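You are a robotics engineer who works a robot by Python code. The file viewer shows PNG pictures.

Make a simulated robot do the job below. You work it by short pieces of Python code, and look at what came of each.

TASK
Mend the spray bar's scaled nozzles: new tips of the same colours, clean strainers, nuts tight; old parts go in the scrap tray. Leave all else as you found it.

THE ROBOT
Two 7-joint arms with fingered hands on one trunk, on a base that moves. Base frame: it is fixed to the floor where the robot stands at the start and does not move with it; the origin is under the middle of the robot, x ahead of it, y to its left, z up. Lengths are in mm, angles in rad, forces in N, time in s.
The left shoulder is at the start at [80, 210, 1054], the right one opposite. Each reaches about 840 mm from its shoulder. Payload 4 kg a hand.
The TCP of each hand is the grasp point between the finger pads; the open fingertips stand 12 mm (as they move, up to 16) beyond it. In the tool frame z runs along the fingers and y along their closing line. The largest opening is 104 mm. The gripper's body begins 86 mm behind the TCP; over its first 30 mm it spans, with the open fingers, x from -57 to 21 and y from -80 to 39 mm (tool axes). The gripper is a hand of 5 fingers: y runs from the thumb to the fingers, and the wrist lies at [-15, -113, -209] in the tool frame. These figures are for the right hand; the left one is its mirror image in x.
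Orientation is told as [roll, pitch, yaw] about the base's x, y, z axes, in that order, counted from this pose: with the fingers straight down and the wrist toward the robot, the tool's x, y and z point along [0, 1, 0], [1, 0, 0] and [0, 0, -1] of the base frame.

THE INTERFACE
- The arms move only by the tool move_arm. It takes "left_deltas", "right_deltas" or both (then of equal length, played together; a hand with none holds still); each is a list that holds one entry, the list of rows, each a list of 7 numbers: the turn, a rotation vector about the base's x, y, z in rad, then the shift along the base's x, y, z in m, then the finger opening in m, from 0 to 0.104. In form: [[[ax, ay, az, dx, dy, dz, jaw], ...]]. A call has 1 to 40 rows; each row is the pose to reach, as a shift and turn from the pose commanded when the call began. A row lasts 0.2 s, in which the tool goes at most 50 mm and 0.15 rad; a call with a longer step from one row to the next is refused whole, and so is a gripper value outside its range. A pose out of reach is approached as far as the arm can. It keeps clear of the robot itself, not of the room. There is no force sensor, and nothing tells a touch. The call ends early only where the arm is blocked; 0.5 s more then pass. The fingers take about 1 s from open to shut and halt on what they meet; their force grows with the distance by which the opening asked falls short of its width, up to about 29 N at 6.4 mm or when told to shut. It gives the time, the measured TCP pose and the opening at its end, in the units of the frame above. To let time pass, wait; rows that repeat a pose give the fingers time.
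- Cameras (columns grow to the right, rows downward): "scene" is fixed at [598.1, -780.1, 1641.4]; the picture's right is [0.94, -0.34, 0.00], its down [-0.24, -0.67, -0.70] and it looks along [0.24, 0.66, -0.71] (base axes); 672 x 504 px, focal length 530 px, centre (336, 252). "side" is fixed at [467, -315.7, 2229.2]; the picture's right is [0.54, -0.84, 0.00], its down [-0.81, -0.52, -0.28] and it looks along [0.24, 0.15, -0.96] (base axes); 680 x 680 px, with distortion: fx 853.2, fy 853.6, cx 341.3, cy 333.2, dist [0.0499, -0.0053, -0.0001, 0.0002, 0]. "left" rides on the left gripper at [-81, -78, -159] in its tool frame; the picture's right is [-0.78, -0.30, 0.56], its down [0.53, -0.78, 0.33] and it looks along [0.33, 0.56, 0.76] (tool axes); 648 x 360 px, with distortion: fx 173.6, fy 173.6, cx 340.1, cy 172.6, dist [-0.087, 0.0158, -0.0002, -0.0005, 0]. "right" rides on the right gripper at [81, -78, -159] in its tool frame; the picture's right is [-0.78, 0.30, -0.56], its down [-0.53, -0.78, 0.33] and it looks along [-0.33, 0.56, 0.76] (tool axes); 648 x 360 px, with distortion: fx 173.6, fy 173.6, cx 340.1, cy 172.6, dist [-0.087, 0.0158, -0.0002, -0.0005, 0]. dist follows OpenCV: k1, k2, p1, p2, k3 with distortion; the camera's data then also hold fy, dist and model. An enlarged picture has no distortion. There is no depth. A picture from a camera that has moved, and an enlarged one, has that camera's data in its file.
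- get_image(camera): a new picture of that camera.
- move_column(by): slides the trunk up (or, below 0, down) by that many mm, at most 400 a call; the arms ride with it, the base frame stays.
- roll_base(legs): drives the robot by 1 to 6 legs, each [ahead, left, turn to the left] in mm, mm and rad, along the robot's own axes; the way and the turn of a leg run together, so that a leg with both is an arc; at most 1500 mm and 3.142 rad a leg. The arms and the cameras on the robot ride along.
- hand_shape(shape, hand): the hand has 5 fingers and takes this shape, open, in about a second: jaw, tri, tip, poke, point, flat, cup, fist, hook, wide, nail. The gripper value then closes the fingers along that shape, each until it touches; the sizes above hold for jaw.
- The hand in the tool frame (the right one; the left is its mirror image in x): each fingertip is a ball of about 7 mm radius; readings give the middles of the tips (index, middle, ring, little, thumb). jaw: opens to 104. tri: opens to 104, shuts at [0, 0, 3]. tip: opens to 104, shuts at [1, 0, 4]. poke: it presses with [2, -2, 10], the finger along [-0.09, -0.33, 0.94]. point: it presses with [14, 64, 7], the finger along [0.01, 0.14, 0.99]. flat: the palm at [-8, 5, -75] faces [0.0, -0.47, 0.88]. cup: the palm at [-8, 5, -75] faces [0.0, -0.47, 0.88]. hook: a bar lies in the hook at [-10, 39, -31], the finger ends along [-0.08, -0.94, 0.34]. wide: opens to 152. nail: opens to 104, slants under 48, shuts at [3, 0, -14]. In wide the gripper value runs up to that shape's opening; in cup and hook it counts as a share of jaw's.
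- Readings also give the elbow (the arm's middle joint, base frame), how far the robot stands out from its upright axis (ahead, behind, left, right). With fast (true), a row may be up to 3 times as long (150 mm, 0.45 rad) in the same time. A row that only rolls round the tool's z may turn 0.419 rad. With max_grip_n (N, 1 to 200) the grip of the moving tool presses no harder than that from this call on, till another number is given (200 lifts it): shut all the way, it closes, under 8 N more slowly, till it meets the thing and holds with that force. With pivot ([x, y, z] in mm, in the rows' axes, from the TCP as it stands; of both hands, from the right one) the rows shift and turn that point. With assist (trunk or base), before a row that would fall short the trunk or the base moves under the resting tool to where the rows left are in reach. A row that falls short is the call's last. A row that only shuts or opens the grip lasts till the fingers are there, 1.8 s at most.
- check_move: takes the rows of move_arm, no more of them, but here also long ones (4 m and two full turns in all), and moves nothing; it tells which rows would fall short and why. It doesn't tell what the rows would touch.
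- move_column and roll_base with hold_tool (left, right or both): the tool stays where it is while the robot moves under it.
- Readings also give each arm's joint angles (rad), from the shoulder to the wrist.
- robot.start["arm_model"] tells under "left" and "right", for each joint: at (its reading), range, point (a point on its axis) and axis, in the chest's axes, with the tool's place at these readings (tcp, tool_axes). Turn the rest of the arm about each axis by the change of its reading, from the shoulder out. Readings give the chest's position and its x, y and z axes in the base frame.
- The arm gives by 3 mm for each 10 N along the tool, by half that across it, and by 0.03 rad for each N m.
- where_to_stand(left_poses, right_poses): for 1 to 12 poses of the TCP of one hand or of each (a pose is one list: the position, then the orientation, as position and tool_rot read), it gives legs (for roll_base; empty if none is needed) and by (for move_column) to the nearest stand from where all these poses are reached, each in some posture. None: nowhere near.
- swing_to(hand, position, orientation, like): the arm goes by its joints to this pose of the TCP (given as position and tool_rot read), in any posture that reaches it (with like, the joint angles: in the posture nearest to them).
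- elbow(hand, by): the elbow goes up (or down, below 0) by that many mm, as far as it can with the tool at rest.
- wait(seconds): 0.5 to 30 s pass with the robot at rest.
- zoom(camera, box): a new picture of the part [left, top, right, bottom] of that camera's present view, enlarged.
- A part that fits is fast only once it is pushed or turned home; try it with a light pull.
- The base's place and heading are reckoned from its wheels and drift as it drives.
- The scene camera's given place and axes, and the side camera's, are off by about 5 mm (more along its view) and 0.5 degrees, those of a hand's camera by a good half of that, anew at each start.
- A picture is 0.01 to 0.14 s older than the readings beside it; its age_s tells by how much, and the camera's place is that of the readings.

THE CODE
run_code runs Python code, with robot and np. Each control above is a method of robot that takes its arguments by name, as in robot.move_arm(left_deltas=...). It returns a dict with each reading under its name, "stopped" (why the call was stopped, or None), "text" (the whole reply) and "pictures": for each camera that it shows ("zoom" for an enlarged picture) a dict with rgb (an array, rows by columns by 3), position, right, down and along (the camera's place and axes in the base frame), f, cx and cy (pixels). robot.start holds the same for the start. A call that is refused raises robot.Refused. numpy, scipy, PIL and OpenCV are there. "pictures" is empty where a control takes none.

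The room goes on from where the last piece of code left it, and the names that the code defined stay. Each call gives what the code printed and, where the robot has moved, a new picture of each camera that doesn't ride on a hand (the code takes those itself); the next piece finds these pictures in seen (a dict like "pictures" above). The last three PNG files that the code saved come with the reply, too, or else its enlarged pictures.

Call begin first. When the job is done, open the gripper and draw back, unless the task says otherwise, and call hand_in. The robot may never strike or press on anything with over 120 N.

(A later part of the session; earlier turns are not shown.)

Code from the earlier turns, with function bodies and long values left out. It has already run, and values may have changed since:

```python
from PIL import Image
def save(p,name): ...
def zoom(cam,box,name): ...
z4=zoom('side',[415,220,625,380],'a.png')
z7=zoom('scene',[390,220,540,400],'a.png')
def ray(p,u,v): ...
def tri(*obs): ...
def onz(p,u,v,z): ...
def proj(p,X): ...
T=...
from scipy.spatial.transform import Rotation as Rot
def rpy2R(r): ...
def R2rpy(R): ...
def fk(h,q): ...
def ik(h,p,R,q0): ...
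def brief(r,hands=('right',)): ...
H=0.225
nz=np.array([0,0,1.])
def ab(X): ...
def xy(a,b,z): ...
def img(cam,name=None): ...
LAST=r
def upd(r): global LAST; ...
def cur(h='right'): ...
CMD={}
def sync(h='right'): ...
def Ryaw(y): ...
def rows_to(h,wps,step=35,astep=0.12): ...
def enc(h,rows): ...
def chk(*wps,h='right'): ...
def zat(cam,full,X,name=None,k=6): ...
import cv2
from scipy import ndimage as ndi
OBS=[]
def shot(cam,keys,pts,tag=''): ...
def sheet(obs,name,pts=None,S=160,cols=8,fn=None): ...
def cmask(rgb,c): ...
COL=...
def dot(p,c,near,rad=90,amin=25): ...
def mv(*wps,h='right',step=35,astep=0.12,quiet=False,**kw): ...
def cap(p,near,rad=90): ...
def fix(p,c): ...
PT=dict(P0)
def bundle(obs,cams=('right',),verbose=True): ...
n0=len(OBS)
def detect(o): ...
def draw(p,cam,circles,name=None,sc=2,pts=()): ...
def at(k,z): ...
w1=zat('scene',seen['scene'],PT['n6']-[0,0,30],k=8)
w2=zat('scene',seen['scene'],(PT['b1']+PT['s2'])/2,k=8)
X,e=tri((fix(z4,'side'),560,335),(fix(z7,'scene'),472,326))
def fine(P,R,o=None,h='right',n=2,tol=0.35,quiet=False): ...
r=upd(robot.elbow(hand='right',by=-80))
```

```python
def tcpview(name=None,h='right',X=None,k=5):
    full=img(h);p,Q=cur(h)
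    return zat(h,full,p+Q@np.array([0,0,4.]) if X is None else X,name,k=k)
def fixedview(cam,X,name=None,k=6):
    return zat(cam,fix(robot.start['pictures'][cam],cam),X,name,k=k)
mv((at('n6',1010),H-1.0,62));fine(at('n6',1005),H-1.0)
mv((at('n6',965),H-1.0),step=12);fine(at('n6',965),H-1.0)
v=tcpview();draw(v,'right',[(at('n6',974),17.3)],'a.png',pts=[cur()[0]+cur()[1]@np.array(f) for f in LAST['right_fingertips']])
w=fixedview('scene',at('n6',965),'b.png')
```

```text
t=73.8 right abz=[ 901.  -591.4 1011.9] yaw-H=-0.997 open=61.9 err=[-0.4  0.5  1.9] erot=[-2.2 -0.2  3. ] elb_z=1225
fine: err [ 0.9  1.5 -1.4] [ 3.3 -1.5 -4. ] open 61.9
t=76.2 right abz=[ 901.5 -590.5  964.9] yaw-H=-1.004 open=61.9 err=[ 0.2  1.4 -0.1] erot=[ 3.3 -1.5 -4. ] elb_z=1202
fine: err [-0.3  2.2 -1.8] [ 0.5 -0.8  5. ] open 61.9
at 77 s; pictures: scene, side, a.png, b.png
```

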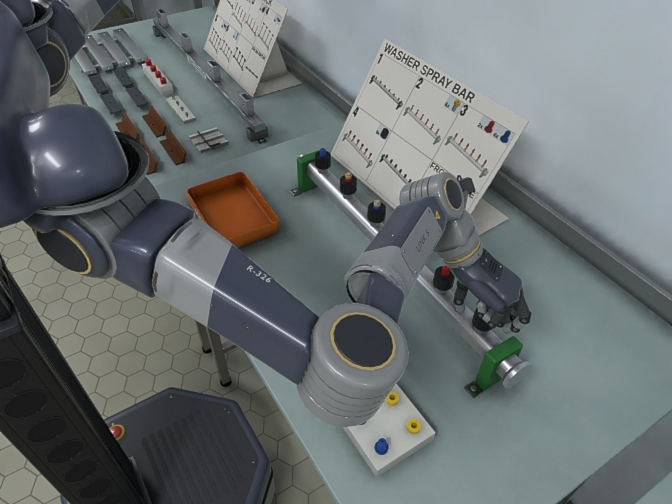

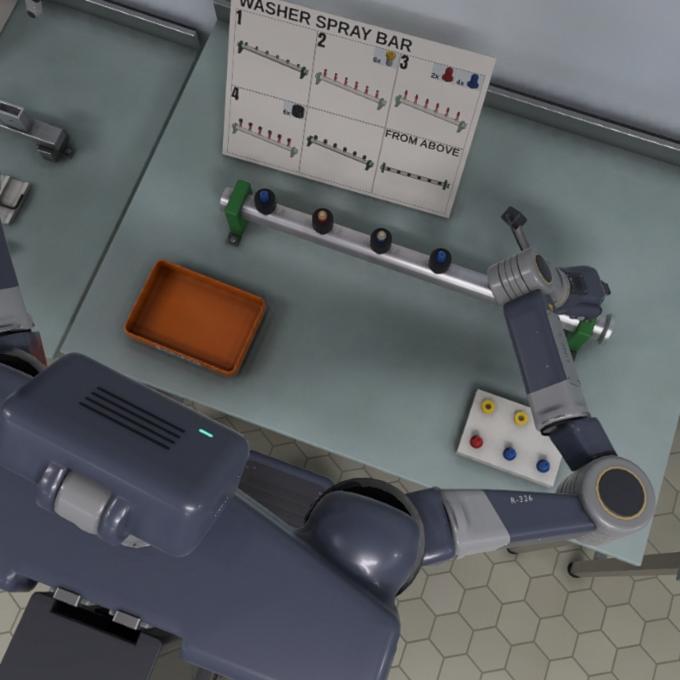

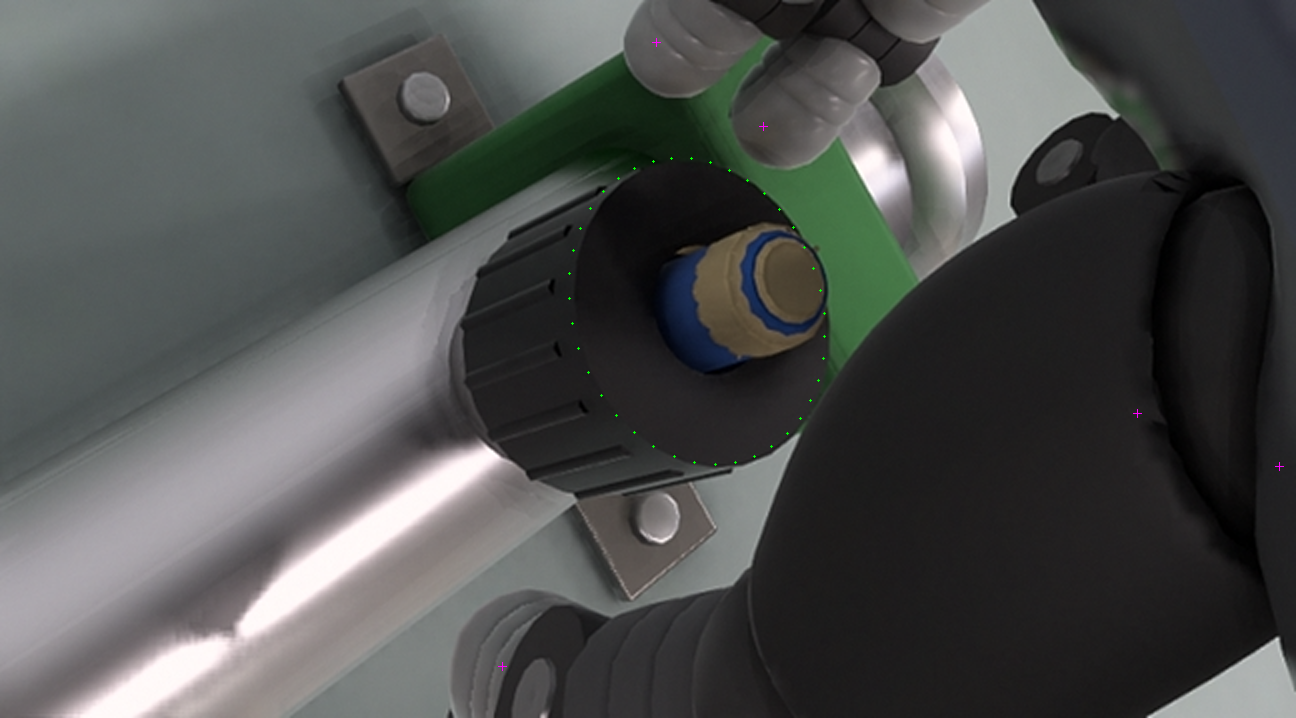

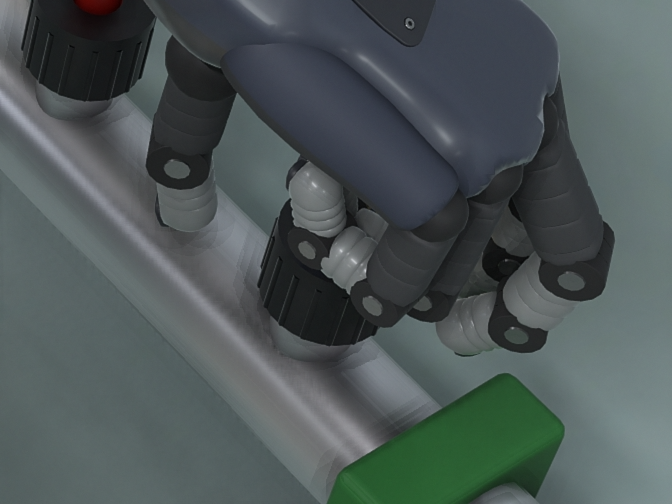

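```python
CAMT=np.array([81,-78,-159.])
def vis_tip(k='n6',z=None):
    v=tcpview();q=fix(v,'right');uv=cap(v,proj(q,PT[k]),60)
    X=onz(q,*uv,PT[k][2]);p,Q=cur()
    return ab(X-PT[k]),Q.T@(v['position']-p)
sync();base=CMD['right'][0].copy()
print(ab(base-at('n6',965)),vis_tip())
for d in ([0,0,0],[0,-1,0],[0,-2,0],[0,-2,1],[0,-2,2],[0,-2,2],[1,-2,2],[0,-2,2]):
    r=mv((base+xy(*d),None),quiet=True)
    print(d,ab(cur()[0]-base),r['right_tool_rot'],r['chest position'],*vis_tip())
```

```text
Traceback (most recent call last):
  File "code20", line 8, in <module>
    print(ab(base-at('n6',965)),vis_tip())
                                ~~~~~~~^^
  File "code20", line 5, in vis_tip
    X=onz(q,*uv,PT[k][2]);p,Q=cur()
TypeError: Value after * must be an iterable, not NoneType
at 77 s; pictures: 159_zoom.png
```

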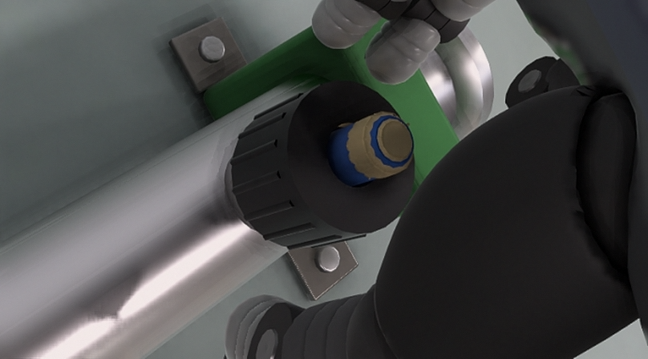

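```python
def cap(p,near,rad=90):
    R,G,B=[ndi.gaussian_filter(p['rgb'][...,i].astype(float),0.7) for i in range(3)]
    m=(R>1.15*B)&(G>1.03*B)&(R>G)&(R<1.55*G)&(R>40)
    m=ndi.binary_opening(m,iterations=2)
    L,n=ndi.label(m);best=None
    for i in range(1,n+1):
        ys,xs=np.nonzero(L==i)
        if len(xs)<120: continue
        C=np.cov(xs,ys);fill=len(xs)/(4*np.pi*np.sqrt(max(np.linalg.det(C),1e-6)))
        d=np.hypot(xs.mean()-near[0],ys.mean()-near[1])
        if fill>0.96 and d<rad and (best is None or d<best[0]): best=(d,np.array([xs.mean(),ys.mean()]))
    return None if best is None else best[1]
sync();base=CMD['right'][0].copy()
print(ab(base-at('n6',965)),vis_tip())
for d in ([0,0,0],[0,-1,0],[0,-2,0],[0,-2,1],[0,-2,2],[0,-2,2],[1,-2,2],[0,-2,2]):
    r=mv((base+xy(*d),None),quiet=True)
    print(d,ab(cur()[0]-base),r['right_tool_rot'],r['chest position'],*vis_tip())
```

```text
[-0.3  2.2 -1.8] (array([-0.7, -0.2,  0. ]), array([  81.1,  -79. , -161.1]))
[0, 0, 0] [-0.  -0.1 -0.1] [0.001, 0.0, -0.77] [390.1, -126.2, 1268.9] [-0.6 -0.3  0. ] [  81.1  -78.9 -161.2]
[0, -1, 0] [-0.1  0.1  2.1] [0.001, 0.0, -0.77] [390.1, -126.2, 1268.9] [-0.6 -0.6  0. ] [  80.   -77.8 -158.4]
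[0, -2, 0] [-0.3 -1.2  0.8] [0.002, 0.001, -0.769] [390.1, -126.2, 1268.9] [-1.3  0.2  0. ] [  80.3  -79.  -160.2]
[0, -2, 1] [-0.4 -2.7  2. ] [0.002, 0.001, -0.77] [390.1, -126.2, 1268.9] [-0.6 -1.1  0. ] [  81.6  -78.4 -160.1]
[0, -2, 2] [-0.7 -2.9  2.3] [0.002, 0.001, -0.77] [390.1, -126.2, 1268.9] [-0.6 -1.2  0. ] [  81.6  -78.4 -160. ]
[0, -2, 2] [-0.7 -3.   2.4] [0.002, 0.001, -0.77] [390.0, -126.2, 1268.9] [-0.6 -1.1  0. ] [  81.6  -78.4 -160. ]
[1, -2, 2] [-0.5 -2.6  2.5] [0.002, 0.002, -0.767] [390.0, -126.2, 1268.9] [-0.6 -1.2  0. ] [  81.7  -78.2 -160. ]
[0, -2, 2] [-0.1 -2.4  3.4] [0.001, 0.003, -0.77] [390.1, -126.2, 1268.9] [-0.5 -0.3  0. ] [  81.1  -79.  -159.2]
at 80 s; pictures: scene, side, 179_zoom.png, 182_zoom.png, 185_zoom.png
```

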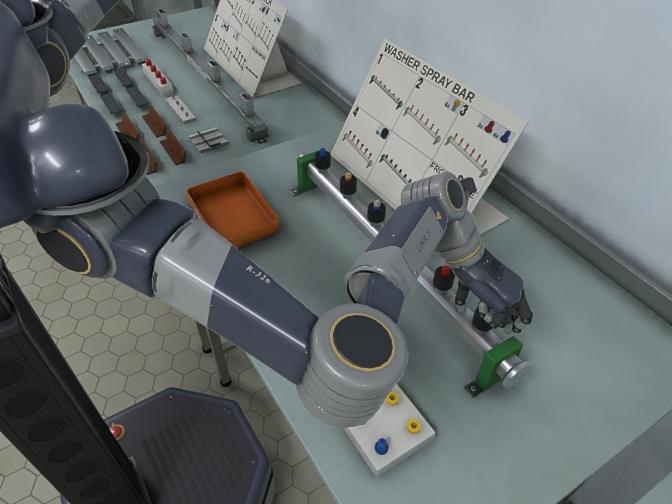

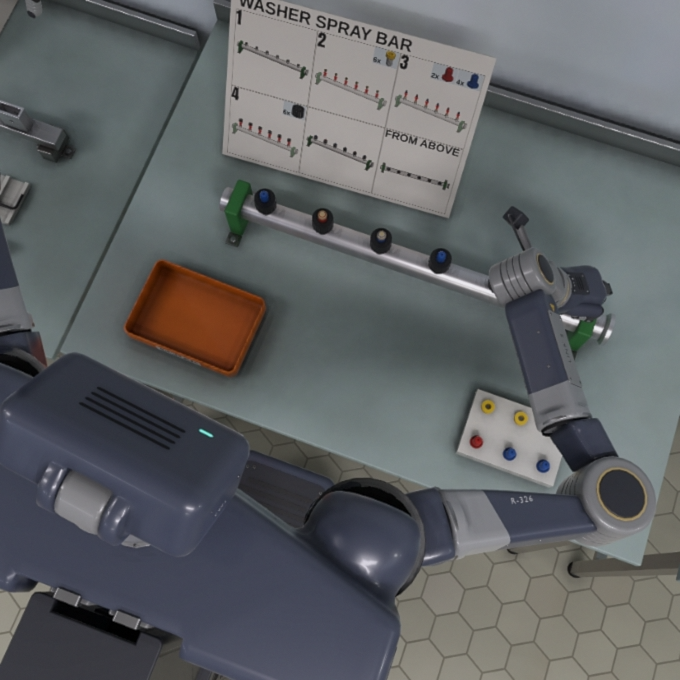

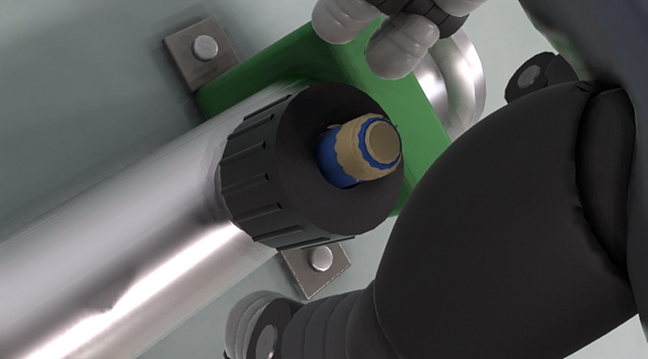

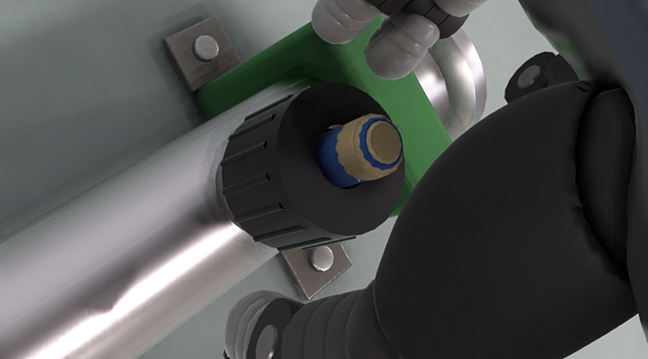

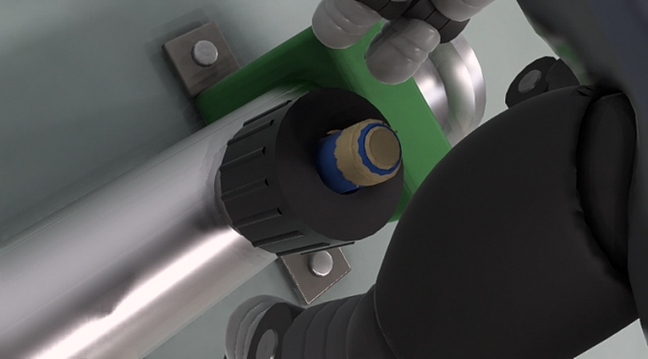

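```python
CMD['right']=(CMD['right'][0]+xy(-0.45,-0.1,0.85),Ryaw(H-0.995))
def tips(h='right'): print('tips',[LAST[h+'_fingertips'][i] for i in (0,1,4)],'open',LAST[h+'_opening'])
NUT6=at('n6',0)+xy(-0.5,-0.4,0)
mv((NUT6+965*nz,H-1.0))
mv((None,None,0));tips()
v0=tcpview('a.png')
mv((None,H-0.5),astep=0.08);tips()
v1=tcpview('b.png');w=fixedview('scene',at('n6',965),'c.png')
```

```text
t=80.9 right abz=[ 900.9 -591.3  965.3] yaw-H=-1.002 open=61.9 err=[0.1 1.  0.3] erot=[ 3.1  0.8 -2. ] elb_z=1203
t=83.0 right abz=[ 901.3 -591.1  965. ] yaw-H=-1.004 open=22.9 err=[0.5 1.2 0. ] erot=[ 2.2  0.2 -4. ] elb_z=1202
tips [[9.3, 17.8, 4.2], [-8.1, 20.2, 4.1], [0.7, -21.3, 3.7]] open 22.9
t=84.9 right abz=[ 901.3 -593.2  965.5] yaw-H=-0.517 open=21.3 err=[ 0.4 -0.9  0.5] erot=[  0.4  -1.4 -17. ] elb_z=1212
tips [[7.8, 19.2, 4.5], [-11.2, 17.1, 2.6], [7.2, -21.0, 2.7]] open 21.3
at 85 s; pictures: scene, side, a.png, b.png, c.png
```

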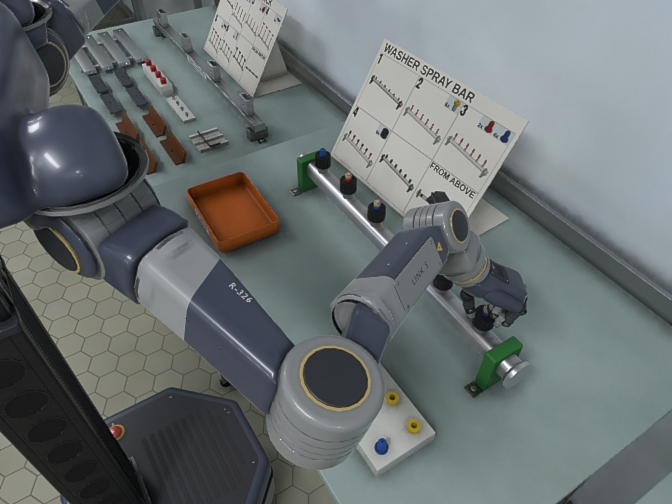

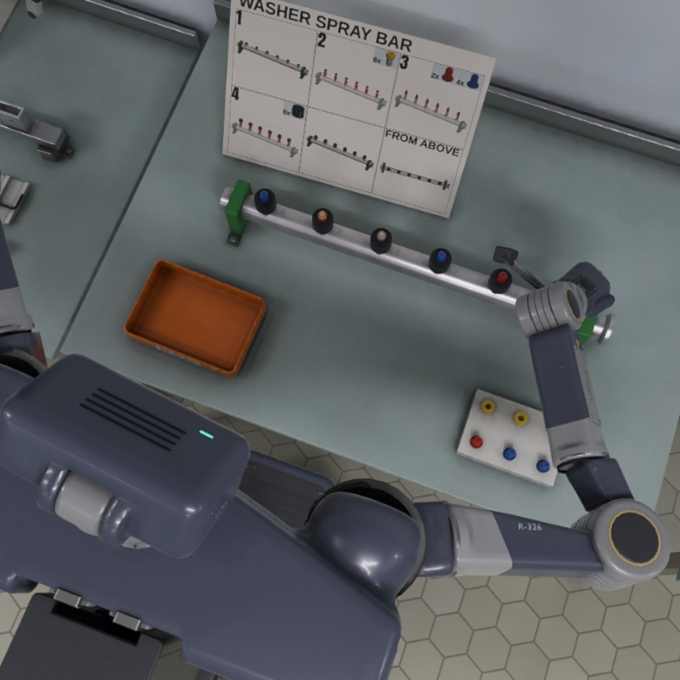

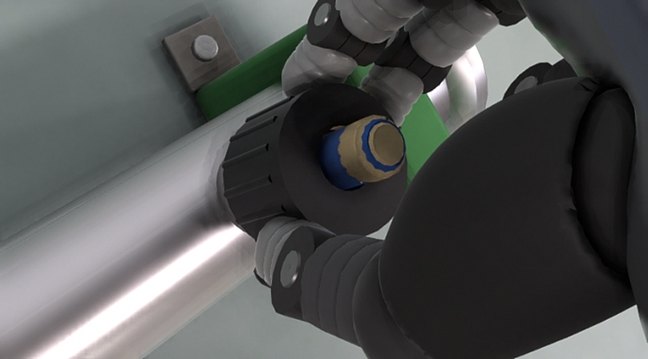

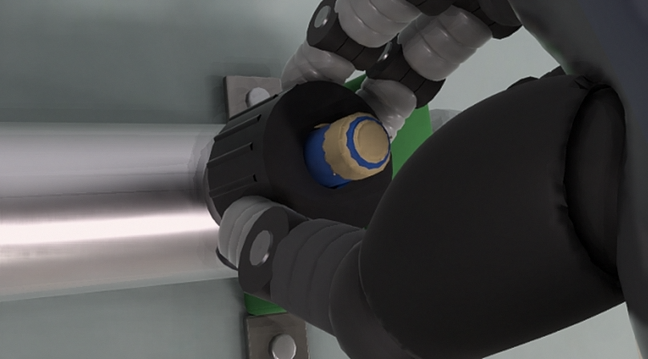

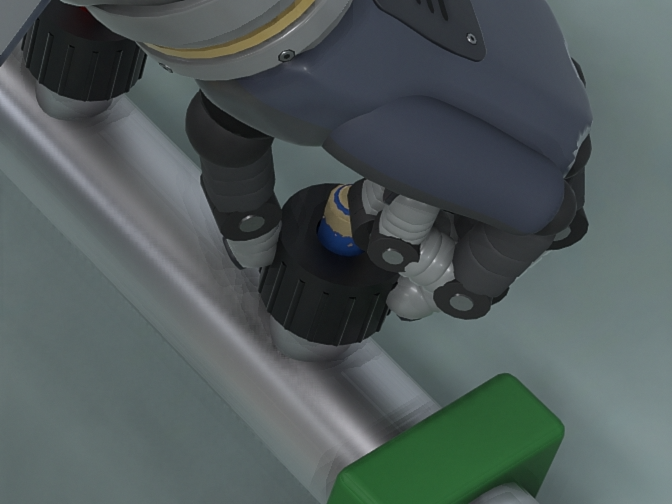

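```python
def unwrap(p,cam,C,R=17.8,z0=940,z1=985,span=1.5,sc=6):
    q=fix(p,cam);d=q['position']-C;t0=np.arctan2(d[1],d[0])
    ts=t0+np.linspace(-span,span,int(2*span*R*sc));zs=np.linspace(z1,z0,int((z1-z0)*sc))
    TT,ZZ=np.meshgrid(ts,zs)
    X=np.stack([C[0]+R*np.cos(TT),C[1]+R*np.sin(TT),ZZ],-1)-q['position']
    dep=X@q['along'];u=q['cx']+q['f']*(X@q['right'])/dep;v=q['cy']+q['f']*(X@q['down'])/dep
    im=cv2.remap(np.ascontiguousarray(p['rgb']).astype(np.uint8),u.astype(np.float32),v.astype(np.float32),cv2.INTER_CUBIC)
    return (255*(im/255.)**0.55).astype(np.uint8)
Image.fromarray(np.vstack([unwrap(x,'scene',PT['n6']) for x in (w1,w)])).save('a.png')
```

```text
at 85 s; pictures: a.png
```

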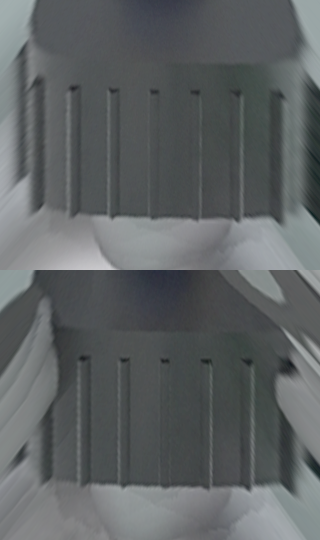

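```python
ims=[]
for y in (-0.35,-0.2,0.1):
    mv((None,H+y),astep=0.08);tips()
    w=fixedview('scene',at('n6',965));ims.append(unwrap(w,'scene',PT['n6']))
Image.fromarray(np.vstack(ims)).save('a.png');v1=tcpview('b.png')
```

```text
t=85.8 right abz=[ 902.4 -589.   965. ] yaw-H=-0.353 open=21.5 err=[1.6 3.3 0. ] erot=[ 3.8 -1.4 -3. ] elb_z=1216
tips [[9.9, 16.7, 3.8], [-10.3, 20.3, 3.7], [-5.0, -20.7, 2.1]] open 21.5
t=86.6 right abz=[ 901.9 -589.   965.1] yaw-H=-0.199 open=21.0 err=[1.1 3.3 0.1] erot=[ 4.5 -8.1  1. ] elb_z=1217
tips [[10.2, 15.8, 3.9], [-10.3, 20.3, 3.7], [-5.0, -20.7, 2.1]] open 21.0
t=87.9 right abz=[ 901.  -590.1  965.6] yaw-H=0.093 open=21.1 err=[0.1 2.2 0.6] erot=[ 6.6 -6.4 -7. ] elb_z=1220
tips [[8.8, 17.3, 3.9], [-10.3, 20.3, 3.7], [-2.0, -20.8, 1.7]] open 21.1
at 88 s; pictures: scene, side, a.png, b.png
```

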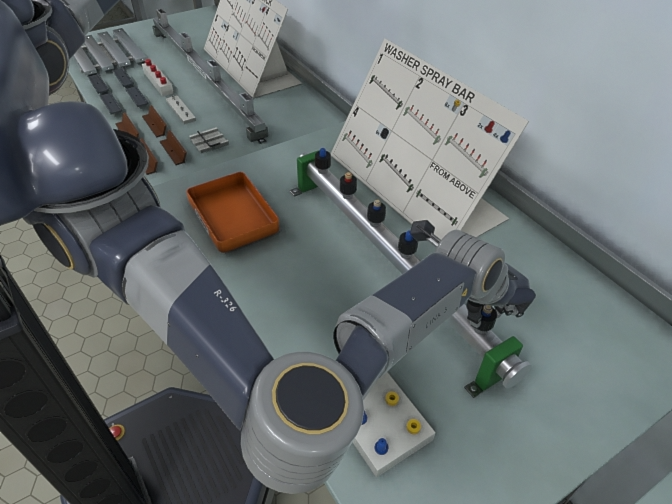

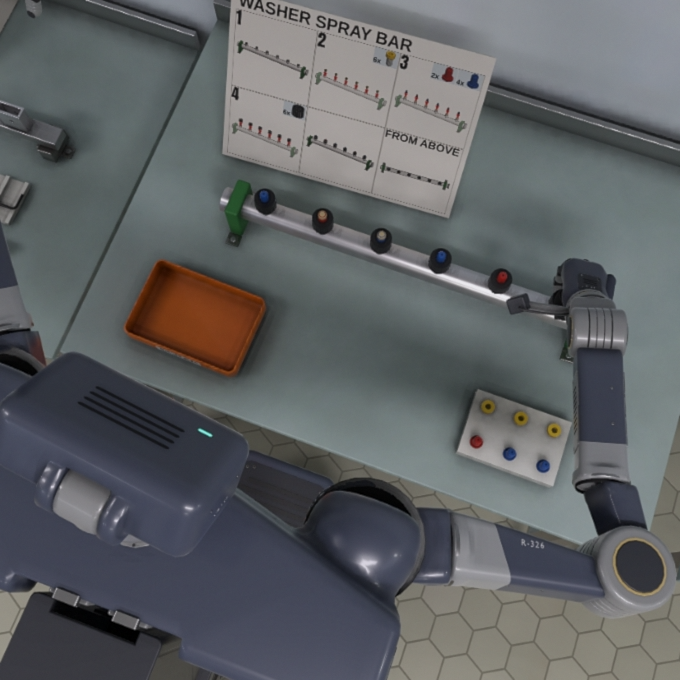

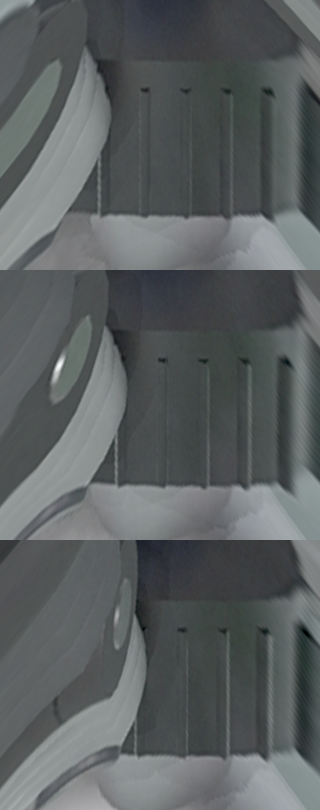

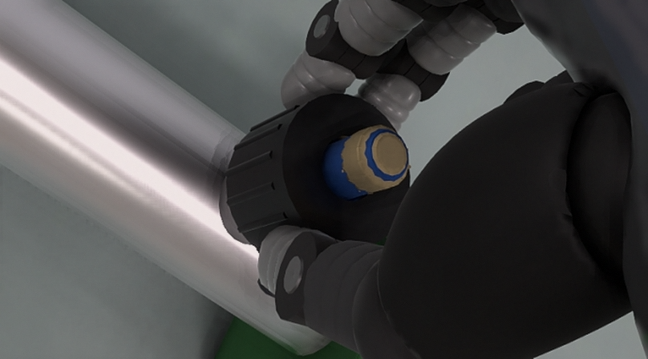

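```python
mv((NUT6+965.5*nz,H+1.3),astep=0.12);tips()
v1=tcpview('b.png')
mv((None,None,58));tips()
mv((NUT6+966*nz,H-0.6),astep=0.3)
w=fixedview('scene',at('n6',965),k=8)
Image.fromarray(np.vstack([unwrap(x,'scene',PT['n6']) for x in (w1,w)])).save('a.png');save(w,'c.png')
```

```text
t=90.5 right abz=[ 900.6 -591.6  965.9] yaw-H=1.295 open=20.6 err=[-0.2  0.7  0.4] erot=[ 7.7  5.1 -5. ] elb_z=1193
tips [[8.1, 18.2, 3.9], [-9.6, 19.1, 4.2], [2.6, -20.8, 2.8]] open 20.6
t=92.1 right abz=[ 901.6 -592.8  965.7] yaw-H=1.294 open=59.6 err=[ 0.8 -0.5  0.2] erot=[ 6.4  4.4 -6. ] elb_z=1194
tips [[7.8, 35.6, 3.7], [-9.5, 35.6, 4.0], [-0.3, -37.4, 3.7]] open 59.6
t=94.1 right abz=[ 901.7 -592.7  965.9] yaw-H=-0.600 open=59.6 err=[ 0.9 -0.4 -0.1] erot=[ 3.  -8.1  0. ] elb_z=1207
at 94 s; pictures: scene, side, b.png, a.png, c.png
```

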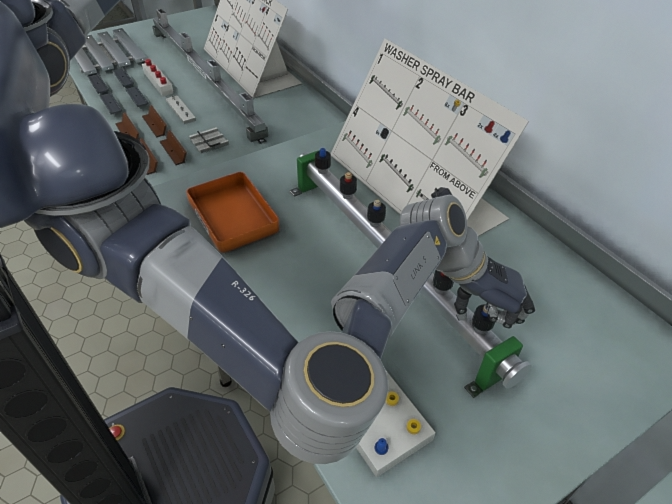

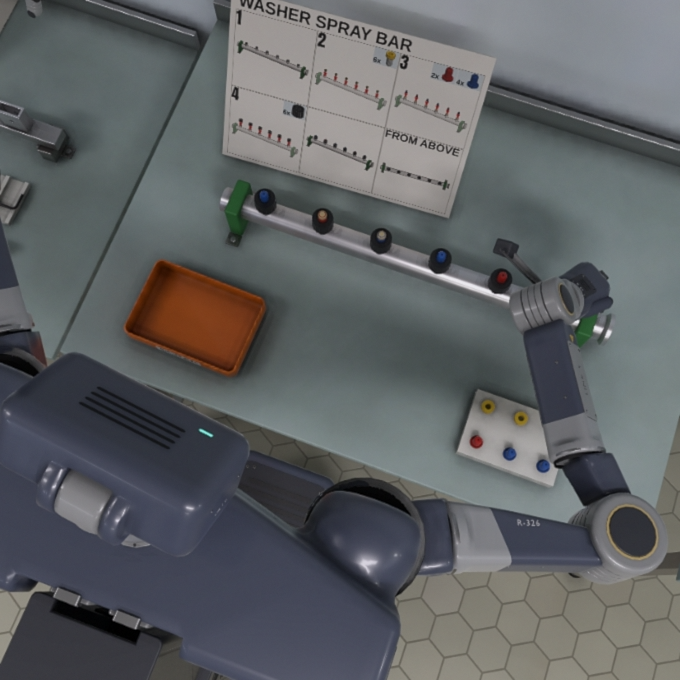

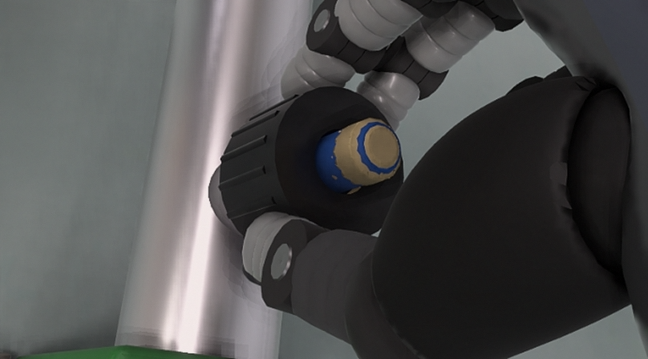

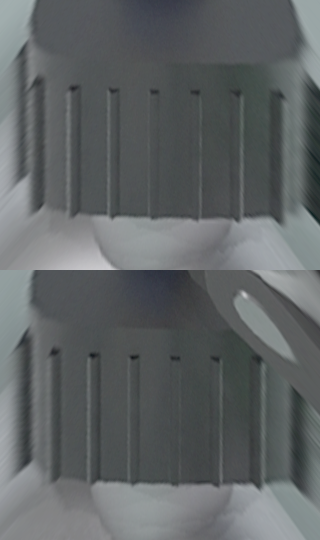

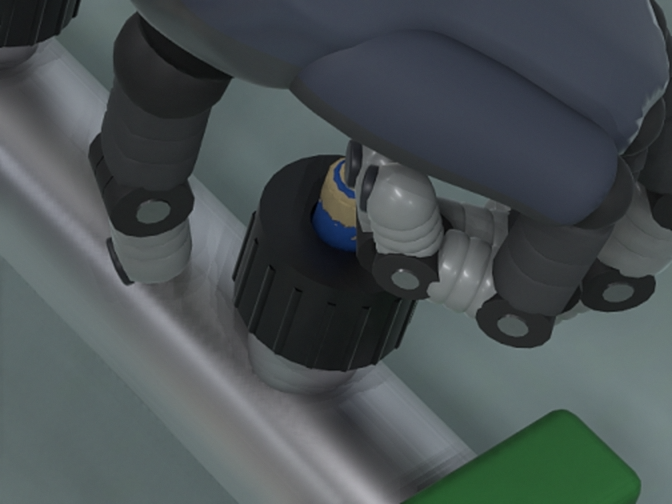

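```python
def nut_bottom(p,cam,C):
    u=unwrap(p,cam,C,R=17.3,z0=935,z1=975,span=0.3).astype(float).mean(2).mean(1)
    g=np.diff(ndi.gaussian_filter1d(u,1.2));i=np.argmax(g[40:])+40
    return 975-(i+.5)*40/(len(u)-1)
print(nut_bottom(w1,'scene',PT['n6']),nut_bottom(w,'scene',PT['n6']))
zc=966.0
for s in range(2):
    mv((NUT6+zc*nz,H-1.1),astep=0.3,quiet=True)
    mv((None,None,0),max_grip_n=15,quiet=True);tips()
    mv((NUT6+(zc+1.2)*nz,H+1.3),astep=0.15);tips()
    zc+=0.85
    mv((None,None,58),quiet=True)
    mv((NUT6+zc*nz,H-0.6),astep=0.3,quiet=True)
    w=fixedview('scene',at('n6',965),k=8);print('bottom',nut_bottom(w,'scene',PT['n6']))
Image.fromarray(np.vstack([unwrap(x,'scene',PT['n6']) for x in (w1,w)])).save('a.png');save(w,'c.png')
```

```text
947.9707112970711 948.6401673640167
tips [[8.3, 20.2, 4.4], [-9.4, 19.9, 4.6], [1.1, -22.9, 2.7]] open 28.1
t=100.4 right abz=[ 901.  -591.7  967.5] yaw-H=1.295 open=25.6 err=[0.2 0.6 0.3] erot=[ 4.1  7.2 -5. ] elb_z=1197
tips [[9.0, 20.5, 4.1], [-9.4, 19.9, 4.6], [-0.3, -21.0, 2.4]] open 25.6
bottom 949.3096234309623
tips [[9.1, 19.6, 3.9], [-8.0, 18.6, 3.6], [0.4, -23.2, 3.5]] open 25.9
t=110.4 right abz=[ 901.1 -592.3  967.5] yaw-H=1.299 open=25.3 err=[ 0.3  0.  -0.6] erot=[ 3.3  4.3 -1. ] elb_z=1193
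tips [[9.1, 19.6, 3.9], [-9.0, 19.2, 4.0], [1.0, -22.5, 3.1]] open 25.3
bottom 950.1464435146444
at 114 s; pictures: scene, side, a.png, c.png
```

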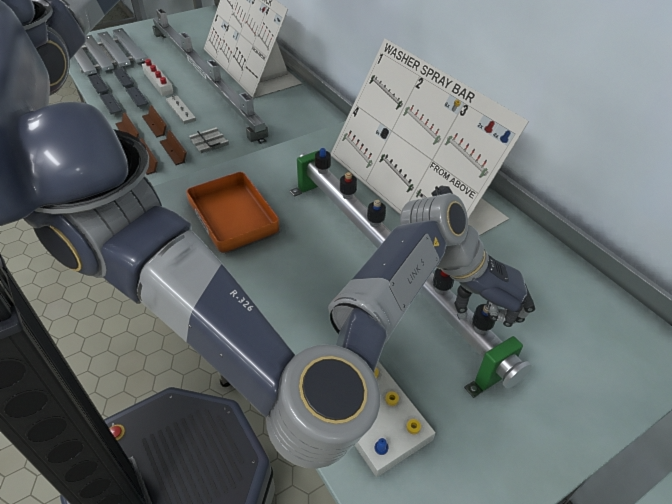

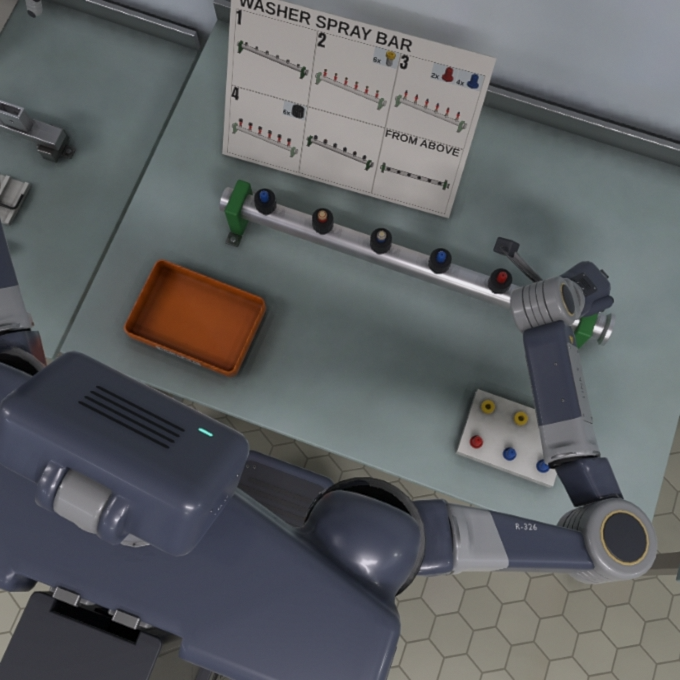

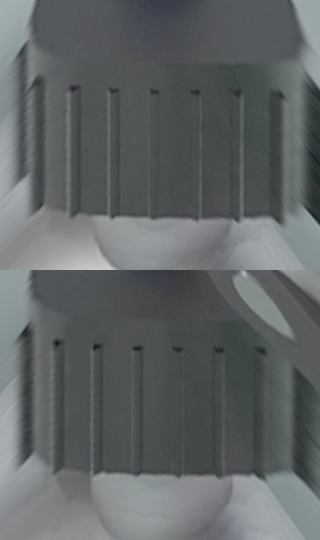

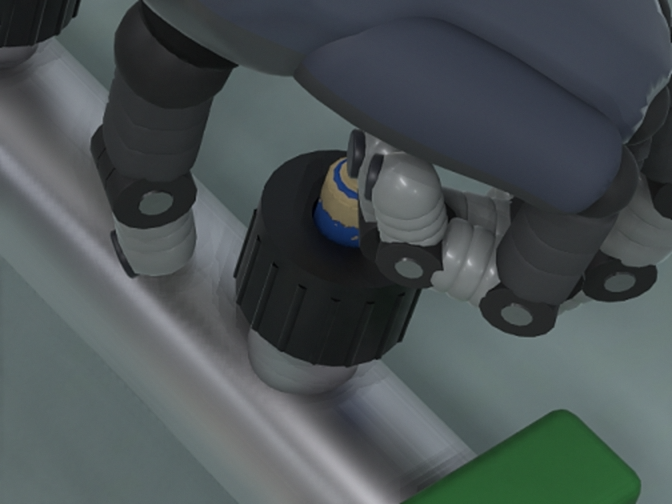

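```python
b0=950.15
for s in range(3):
    mv((NUT6+zc*nz,H-1.1),astep=0.3,quiet=True)
    mv((None,None,0),max_grip_n=15,quiet=True);tips()
    mv((NUT6+(zc+2.5)*nz,None),quiet=True)
    w=fixedview('scene',at('n6',965),k=8);b1=nut_bottom(w,'scene',PT['n6']);print('pull: bottom',b1)
    if b1>b0+1.0: print('FREE');break
    mv((NUT6+zc*nz,None),(NUT6+(zc+1.0)*nz,H+1.3),astep=0.15);tips()
    zc+=0.76
    mv((None,None,58),quiet=True)
    mv((NUT6+zc*nz,H-0.6),astep=0.3,quiet=True)
    w=fixedview('scene',at('n6',965),k=8);b0=nut_bottom(w,'scene',PT['n6']);print('bottom',b0)
save(w,'c.png')
```

```text
tips [[9.3, 20.8, 4.2], [-9.4, 20.4, 3.8], [-0.4, -23.3, 2.6]] open 28.5
pull: bottom 950.1464435146444
t=121.2 right abz=[ 901.3 -591.1  968.9] yaw-H=1.298 open=25.5 err=[0.5 1.2 0.2] erot=[ 3.4  8.4 -2. ] elb_z=1190
tips [[9.3, 18.9, 3.6], [-9.0, 18.8, 3.9], [0.1, -22.0, 3.2]] open 25.5
bottom 950.81589958159
tips [[9.0, 19.9, 4.9], [-8.7, 19.4, 4.4], [-0.1, -21.7, 3.3]] open 27.0
pull: bottom 950.81589958159
t=132.1 right abz=[ 901.2 -591.2  969.6] yaw-H=1.294 open=25.2 err=[0.4 1.1 0.1] erot=[ 8.1  2.9 -6. ] elb_z=1190
tips [[9.9, 18.8, 3.7], [-8.7, 20.3, 3.5], [-0.6, -21.4, 2.4]] open 25.2
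bottom 951.652719665272
tips [[8.9, 21.6, 3.9], [-8.1, 20.9, 4.0], [0.0, -23.0, 3.3]] open 27.7
pull: bottom 951.652719665272
t=143.3 right abz=[ 901.4 -592.1  969.8] yaw-H=1.295 open=26.7 err=[ 0.6  0.2 -0.4] erot=[ 3.6 -2.  -5. ] elb_z=1192
tips [[9.0, 19.9, 4.3], [-9.1, 22.2, 4.4], [-0.5, -21.8, 3.4]] open 26.7
bottom 952.3221757322176
at 147 s; pictures: scene, side, c.png
```

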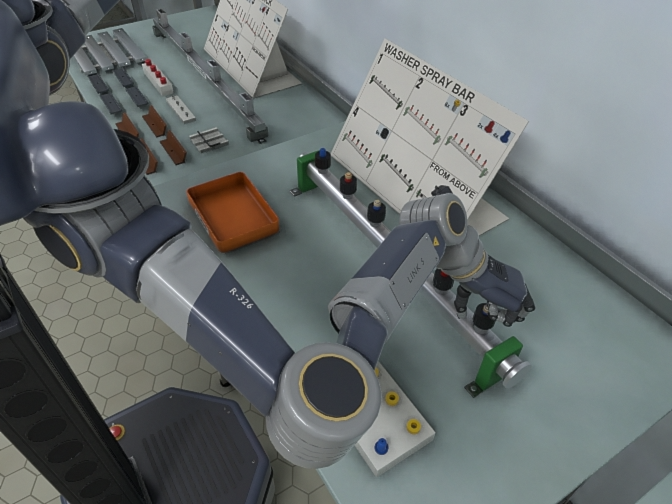

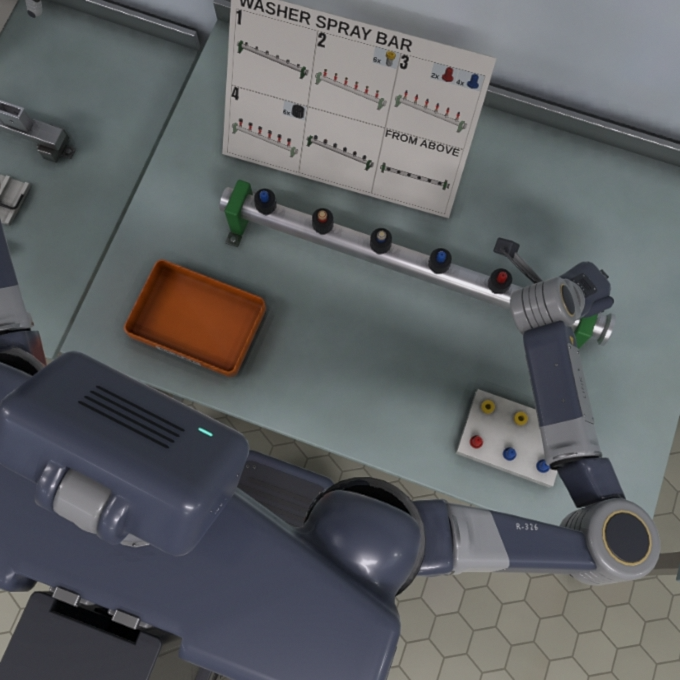

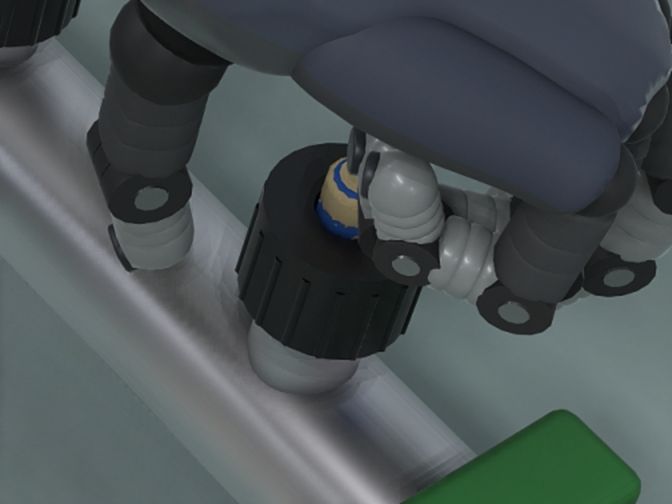

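```python
for s in range(4):
    mv((NUT6+zc*nz,H-1.1),astep=0.3,quiet=True)
    mv((None,None,0),max_grip_n=15,quiet=True);tips()
    mv((NUT6+(zc+2.5)*nz,None),quiet=True)
    w=fixedview('scene',at('n6',965),k=8);b1=nut_bottom(w,'scene',PT['n6']);print('pull: bottom',b1)
    if b1>b0+1.0: print('FREE');break
    mv((NUT6+zc*nz,None),(NUT6+(zc+1.0)*nz,H+1.3),astep=0.15);tips()
    mv((None,None,58),quiet=True)
    mv((NUT6+zc*nz,H-0.6),astep=0.3,quiet=True)
    w=fixedview('scene',at('n6',965),k=8);b0=nut_bottom(w,'scene',PT['n6']);print('bottom',b0)
    zc=b0+17.5
save(w,'c.png');v=tcpview('b.png')
```

```text
tips [[9.3, 18.9, 4.7], [-9.0, 19.7, 4.1], [-0.5, -22.7, 2.6]] open 26.8
pull: bottom 952.3221757322176
t=154.5 right abz=[ 901.9 -591.5  970.9] yaw-H=1.299 open=24.4 err=[ 1.   0.8 -0.1] erot=[ 3.5  5.2 -1. ] elb_z=1195
tips [[9.3, 18.9, 4.7], [-8.9, 19.2, 4.2], [-0.5, -22.7, 2.6]] open 24.4
bottom 953.1589958158996
tips [[8.8, 19.2, 3.6], [-9.0, 20.6, 3.4], [1.1, -22.4, 2.3]] open 26.0
pull: bottom 953.1589958158996
t=165.5 right abz=[ 900.7 -592.4  972.1] yaw-H=1.292 open=25.8 err=[-0.1 -0.1  0.4] erot=[ 4.7  1.8 -8. ] elb_z=1192
tips [[9.0, 20.0, 5.0], [-9.0, 20.6, 3.4], [0.6, -21.3, 2.7]] open 25.8
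bottom 953.8284518828452
tips [[10.2, 18.8, 4.4], [-8.2, 19.8, 3.9], [-0.7, -22.8, 2.9]] open 25.5
pull: bottom 953.8284518828452
t=176.7 right abz=[ 901.4 -591.1  972.9] yaw-H=1.300 open=24.2 err=[0.6 1.2 0.6] erot=[4.5 5.  0. ] elb_z=1192
tips [[9.4, 18.6, 4.0], [-8.2, 19.8, 3.9], [-1.4, -22.1, 2.7]] open 24.2
bottom 953.6610878661088
tips [[9.0, 19.0, 3.8], [-8.9, 18.7, 4.4], [1.0, -23.5, 2.8]] open 27.6
pull: bottom 958.5146443514644
FREE
at 184 s; pictures: scene, side, c.png, b.png
```

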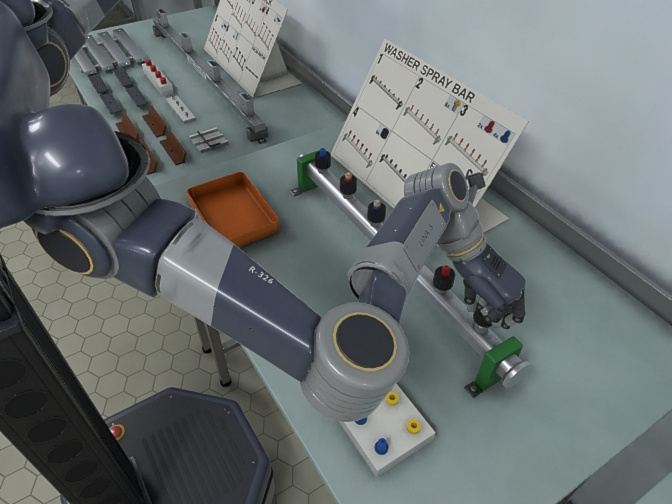

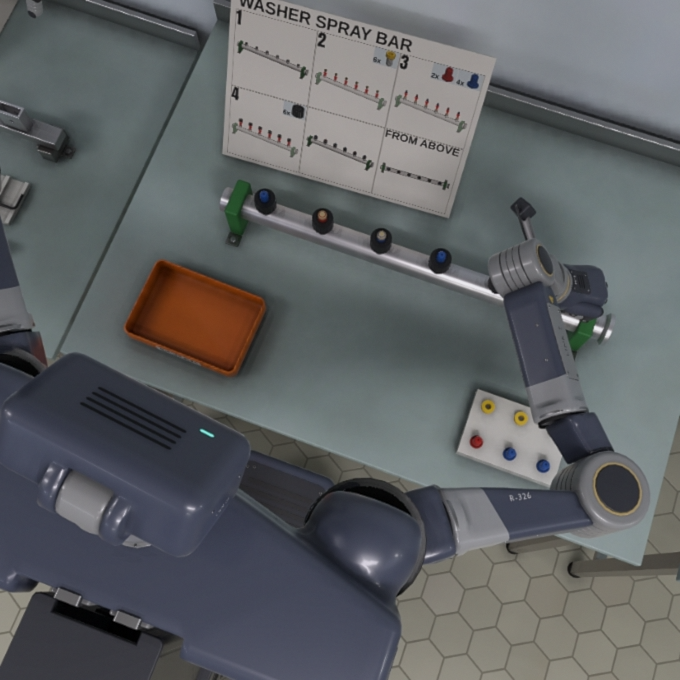

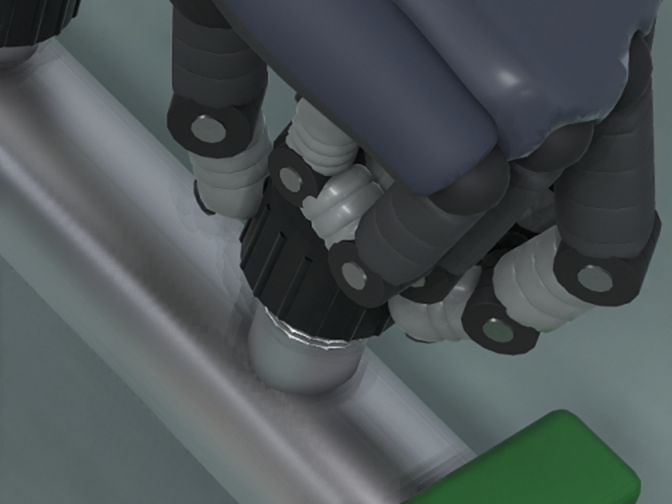

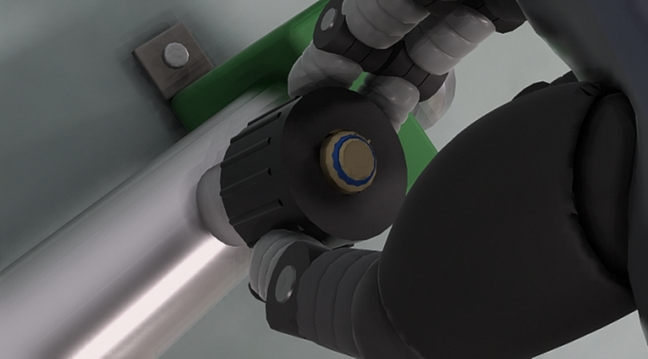

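```python
mv((NUT6+1020*nz,None),step=5);tips()
v=tcpview('b.png');w=fixedview('scene',at('n6',985),'c.png',k=6)
```

```text
t=186.1 right abz=[ 900.2 -592.3 1019. ] yaw-H=-1.101 open=26.0 err=[-0.7  0.  -1. ] erot=[ 4.5 -6.7 -1. ] elb_z=1219
tips [[9.9, 17.5, 4.0], [-9.3, 18.1, 4.2], [-0.1, -24.2, 2.8]] open 26.0
at 186 s; pictures: scene, side, b.png, c.png
```

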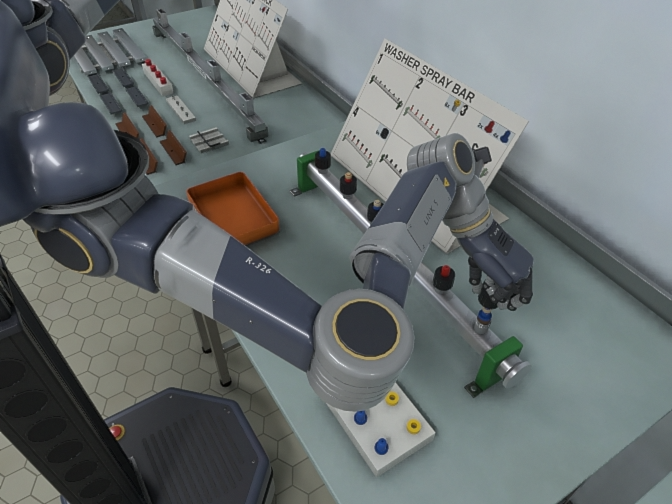

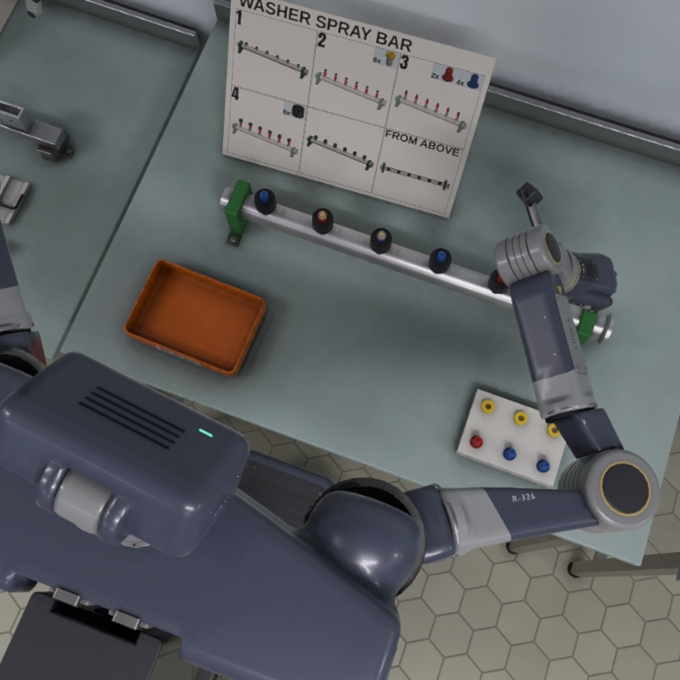

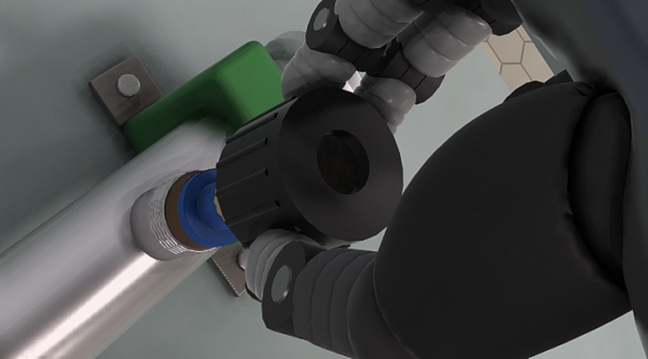

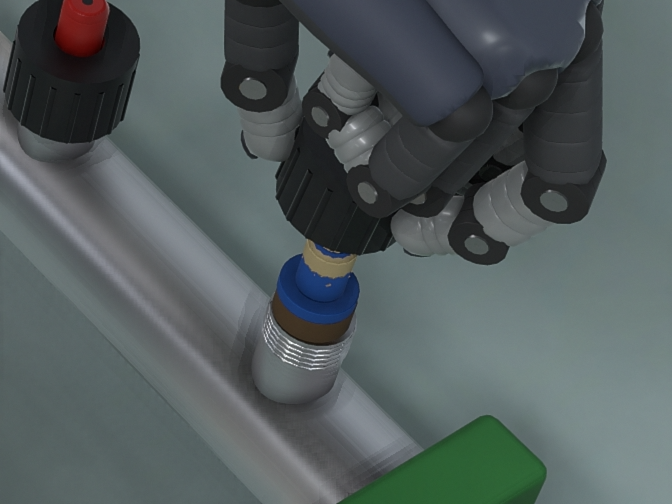

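```python
PARK6=xy(780,-450,0)
mv((NUT6+1035*nz,None),(PARK6+1035*nz,H-0.6),(PARK6+885*nz,H-0.6),step=25);tips()
v=tcpview();w=fixedview('scene',PARK6+880*nz,k=8)
c=CMD['right'][0]
draw(v,'right',[(c+11*nz,17.3),(c+11*nz,7.3),(c-15*nz,17.3)],'a.png');draw(w,'scene',[(c+11*nz,17.3),(c-15*nz,17.3)],'b.png')
```

```text
t=189.6 right abz=[ 778.7 -449.6  885.8] yaw-H=-0.601 open=26.3 err=[-1.3  0.4  0.8] erot=[ 2.2 -3.9 -1. ] elb_z=1153
tips [[7.4, 19.3, 3.6], [-10.8, 18.4, 4.3], [1.5, -24.4, 3.4]] open 26.3
at 190 s; pictures: scene, side, a.png, b.png
```

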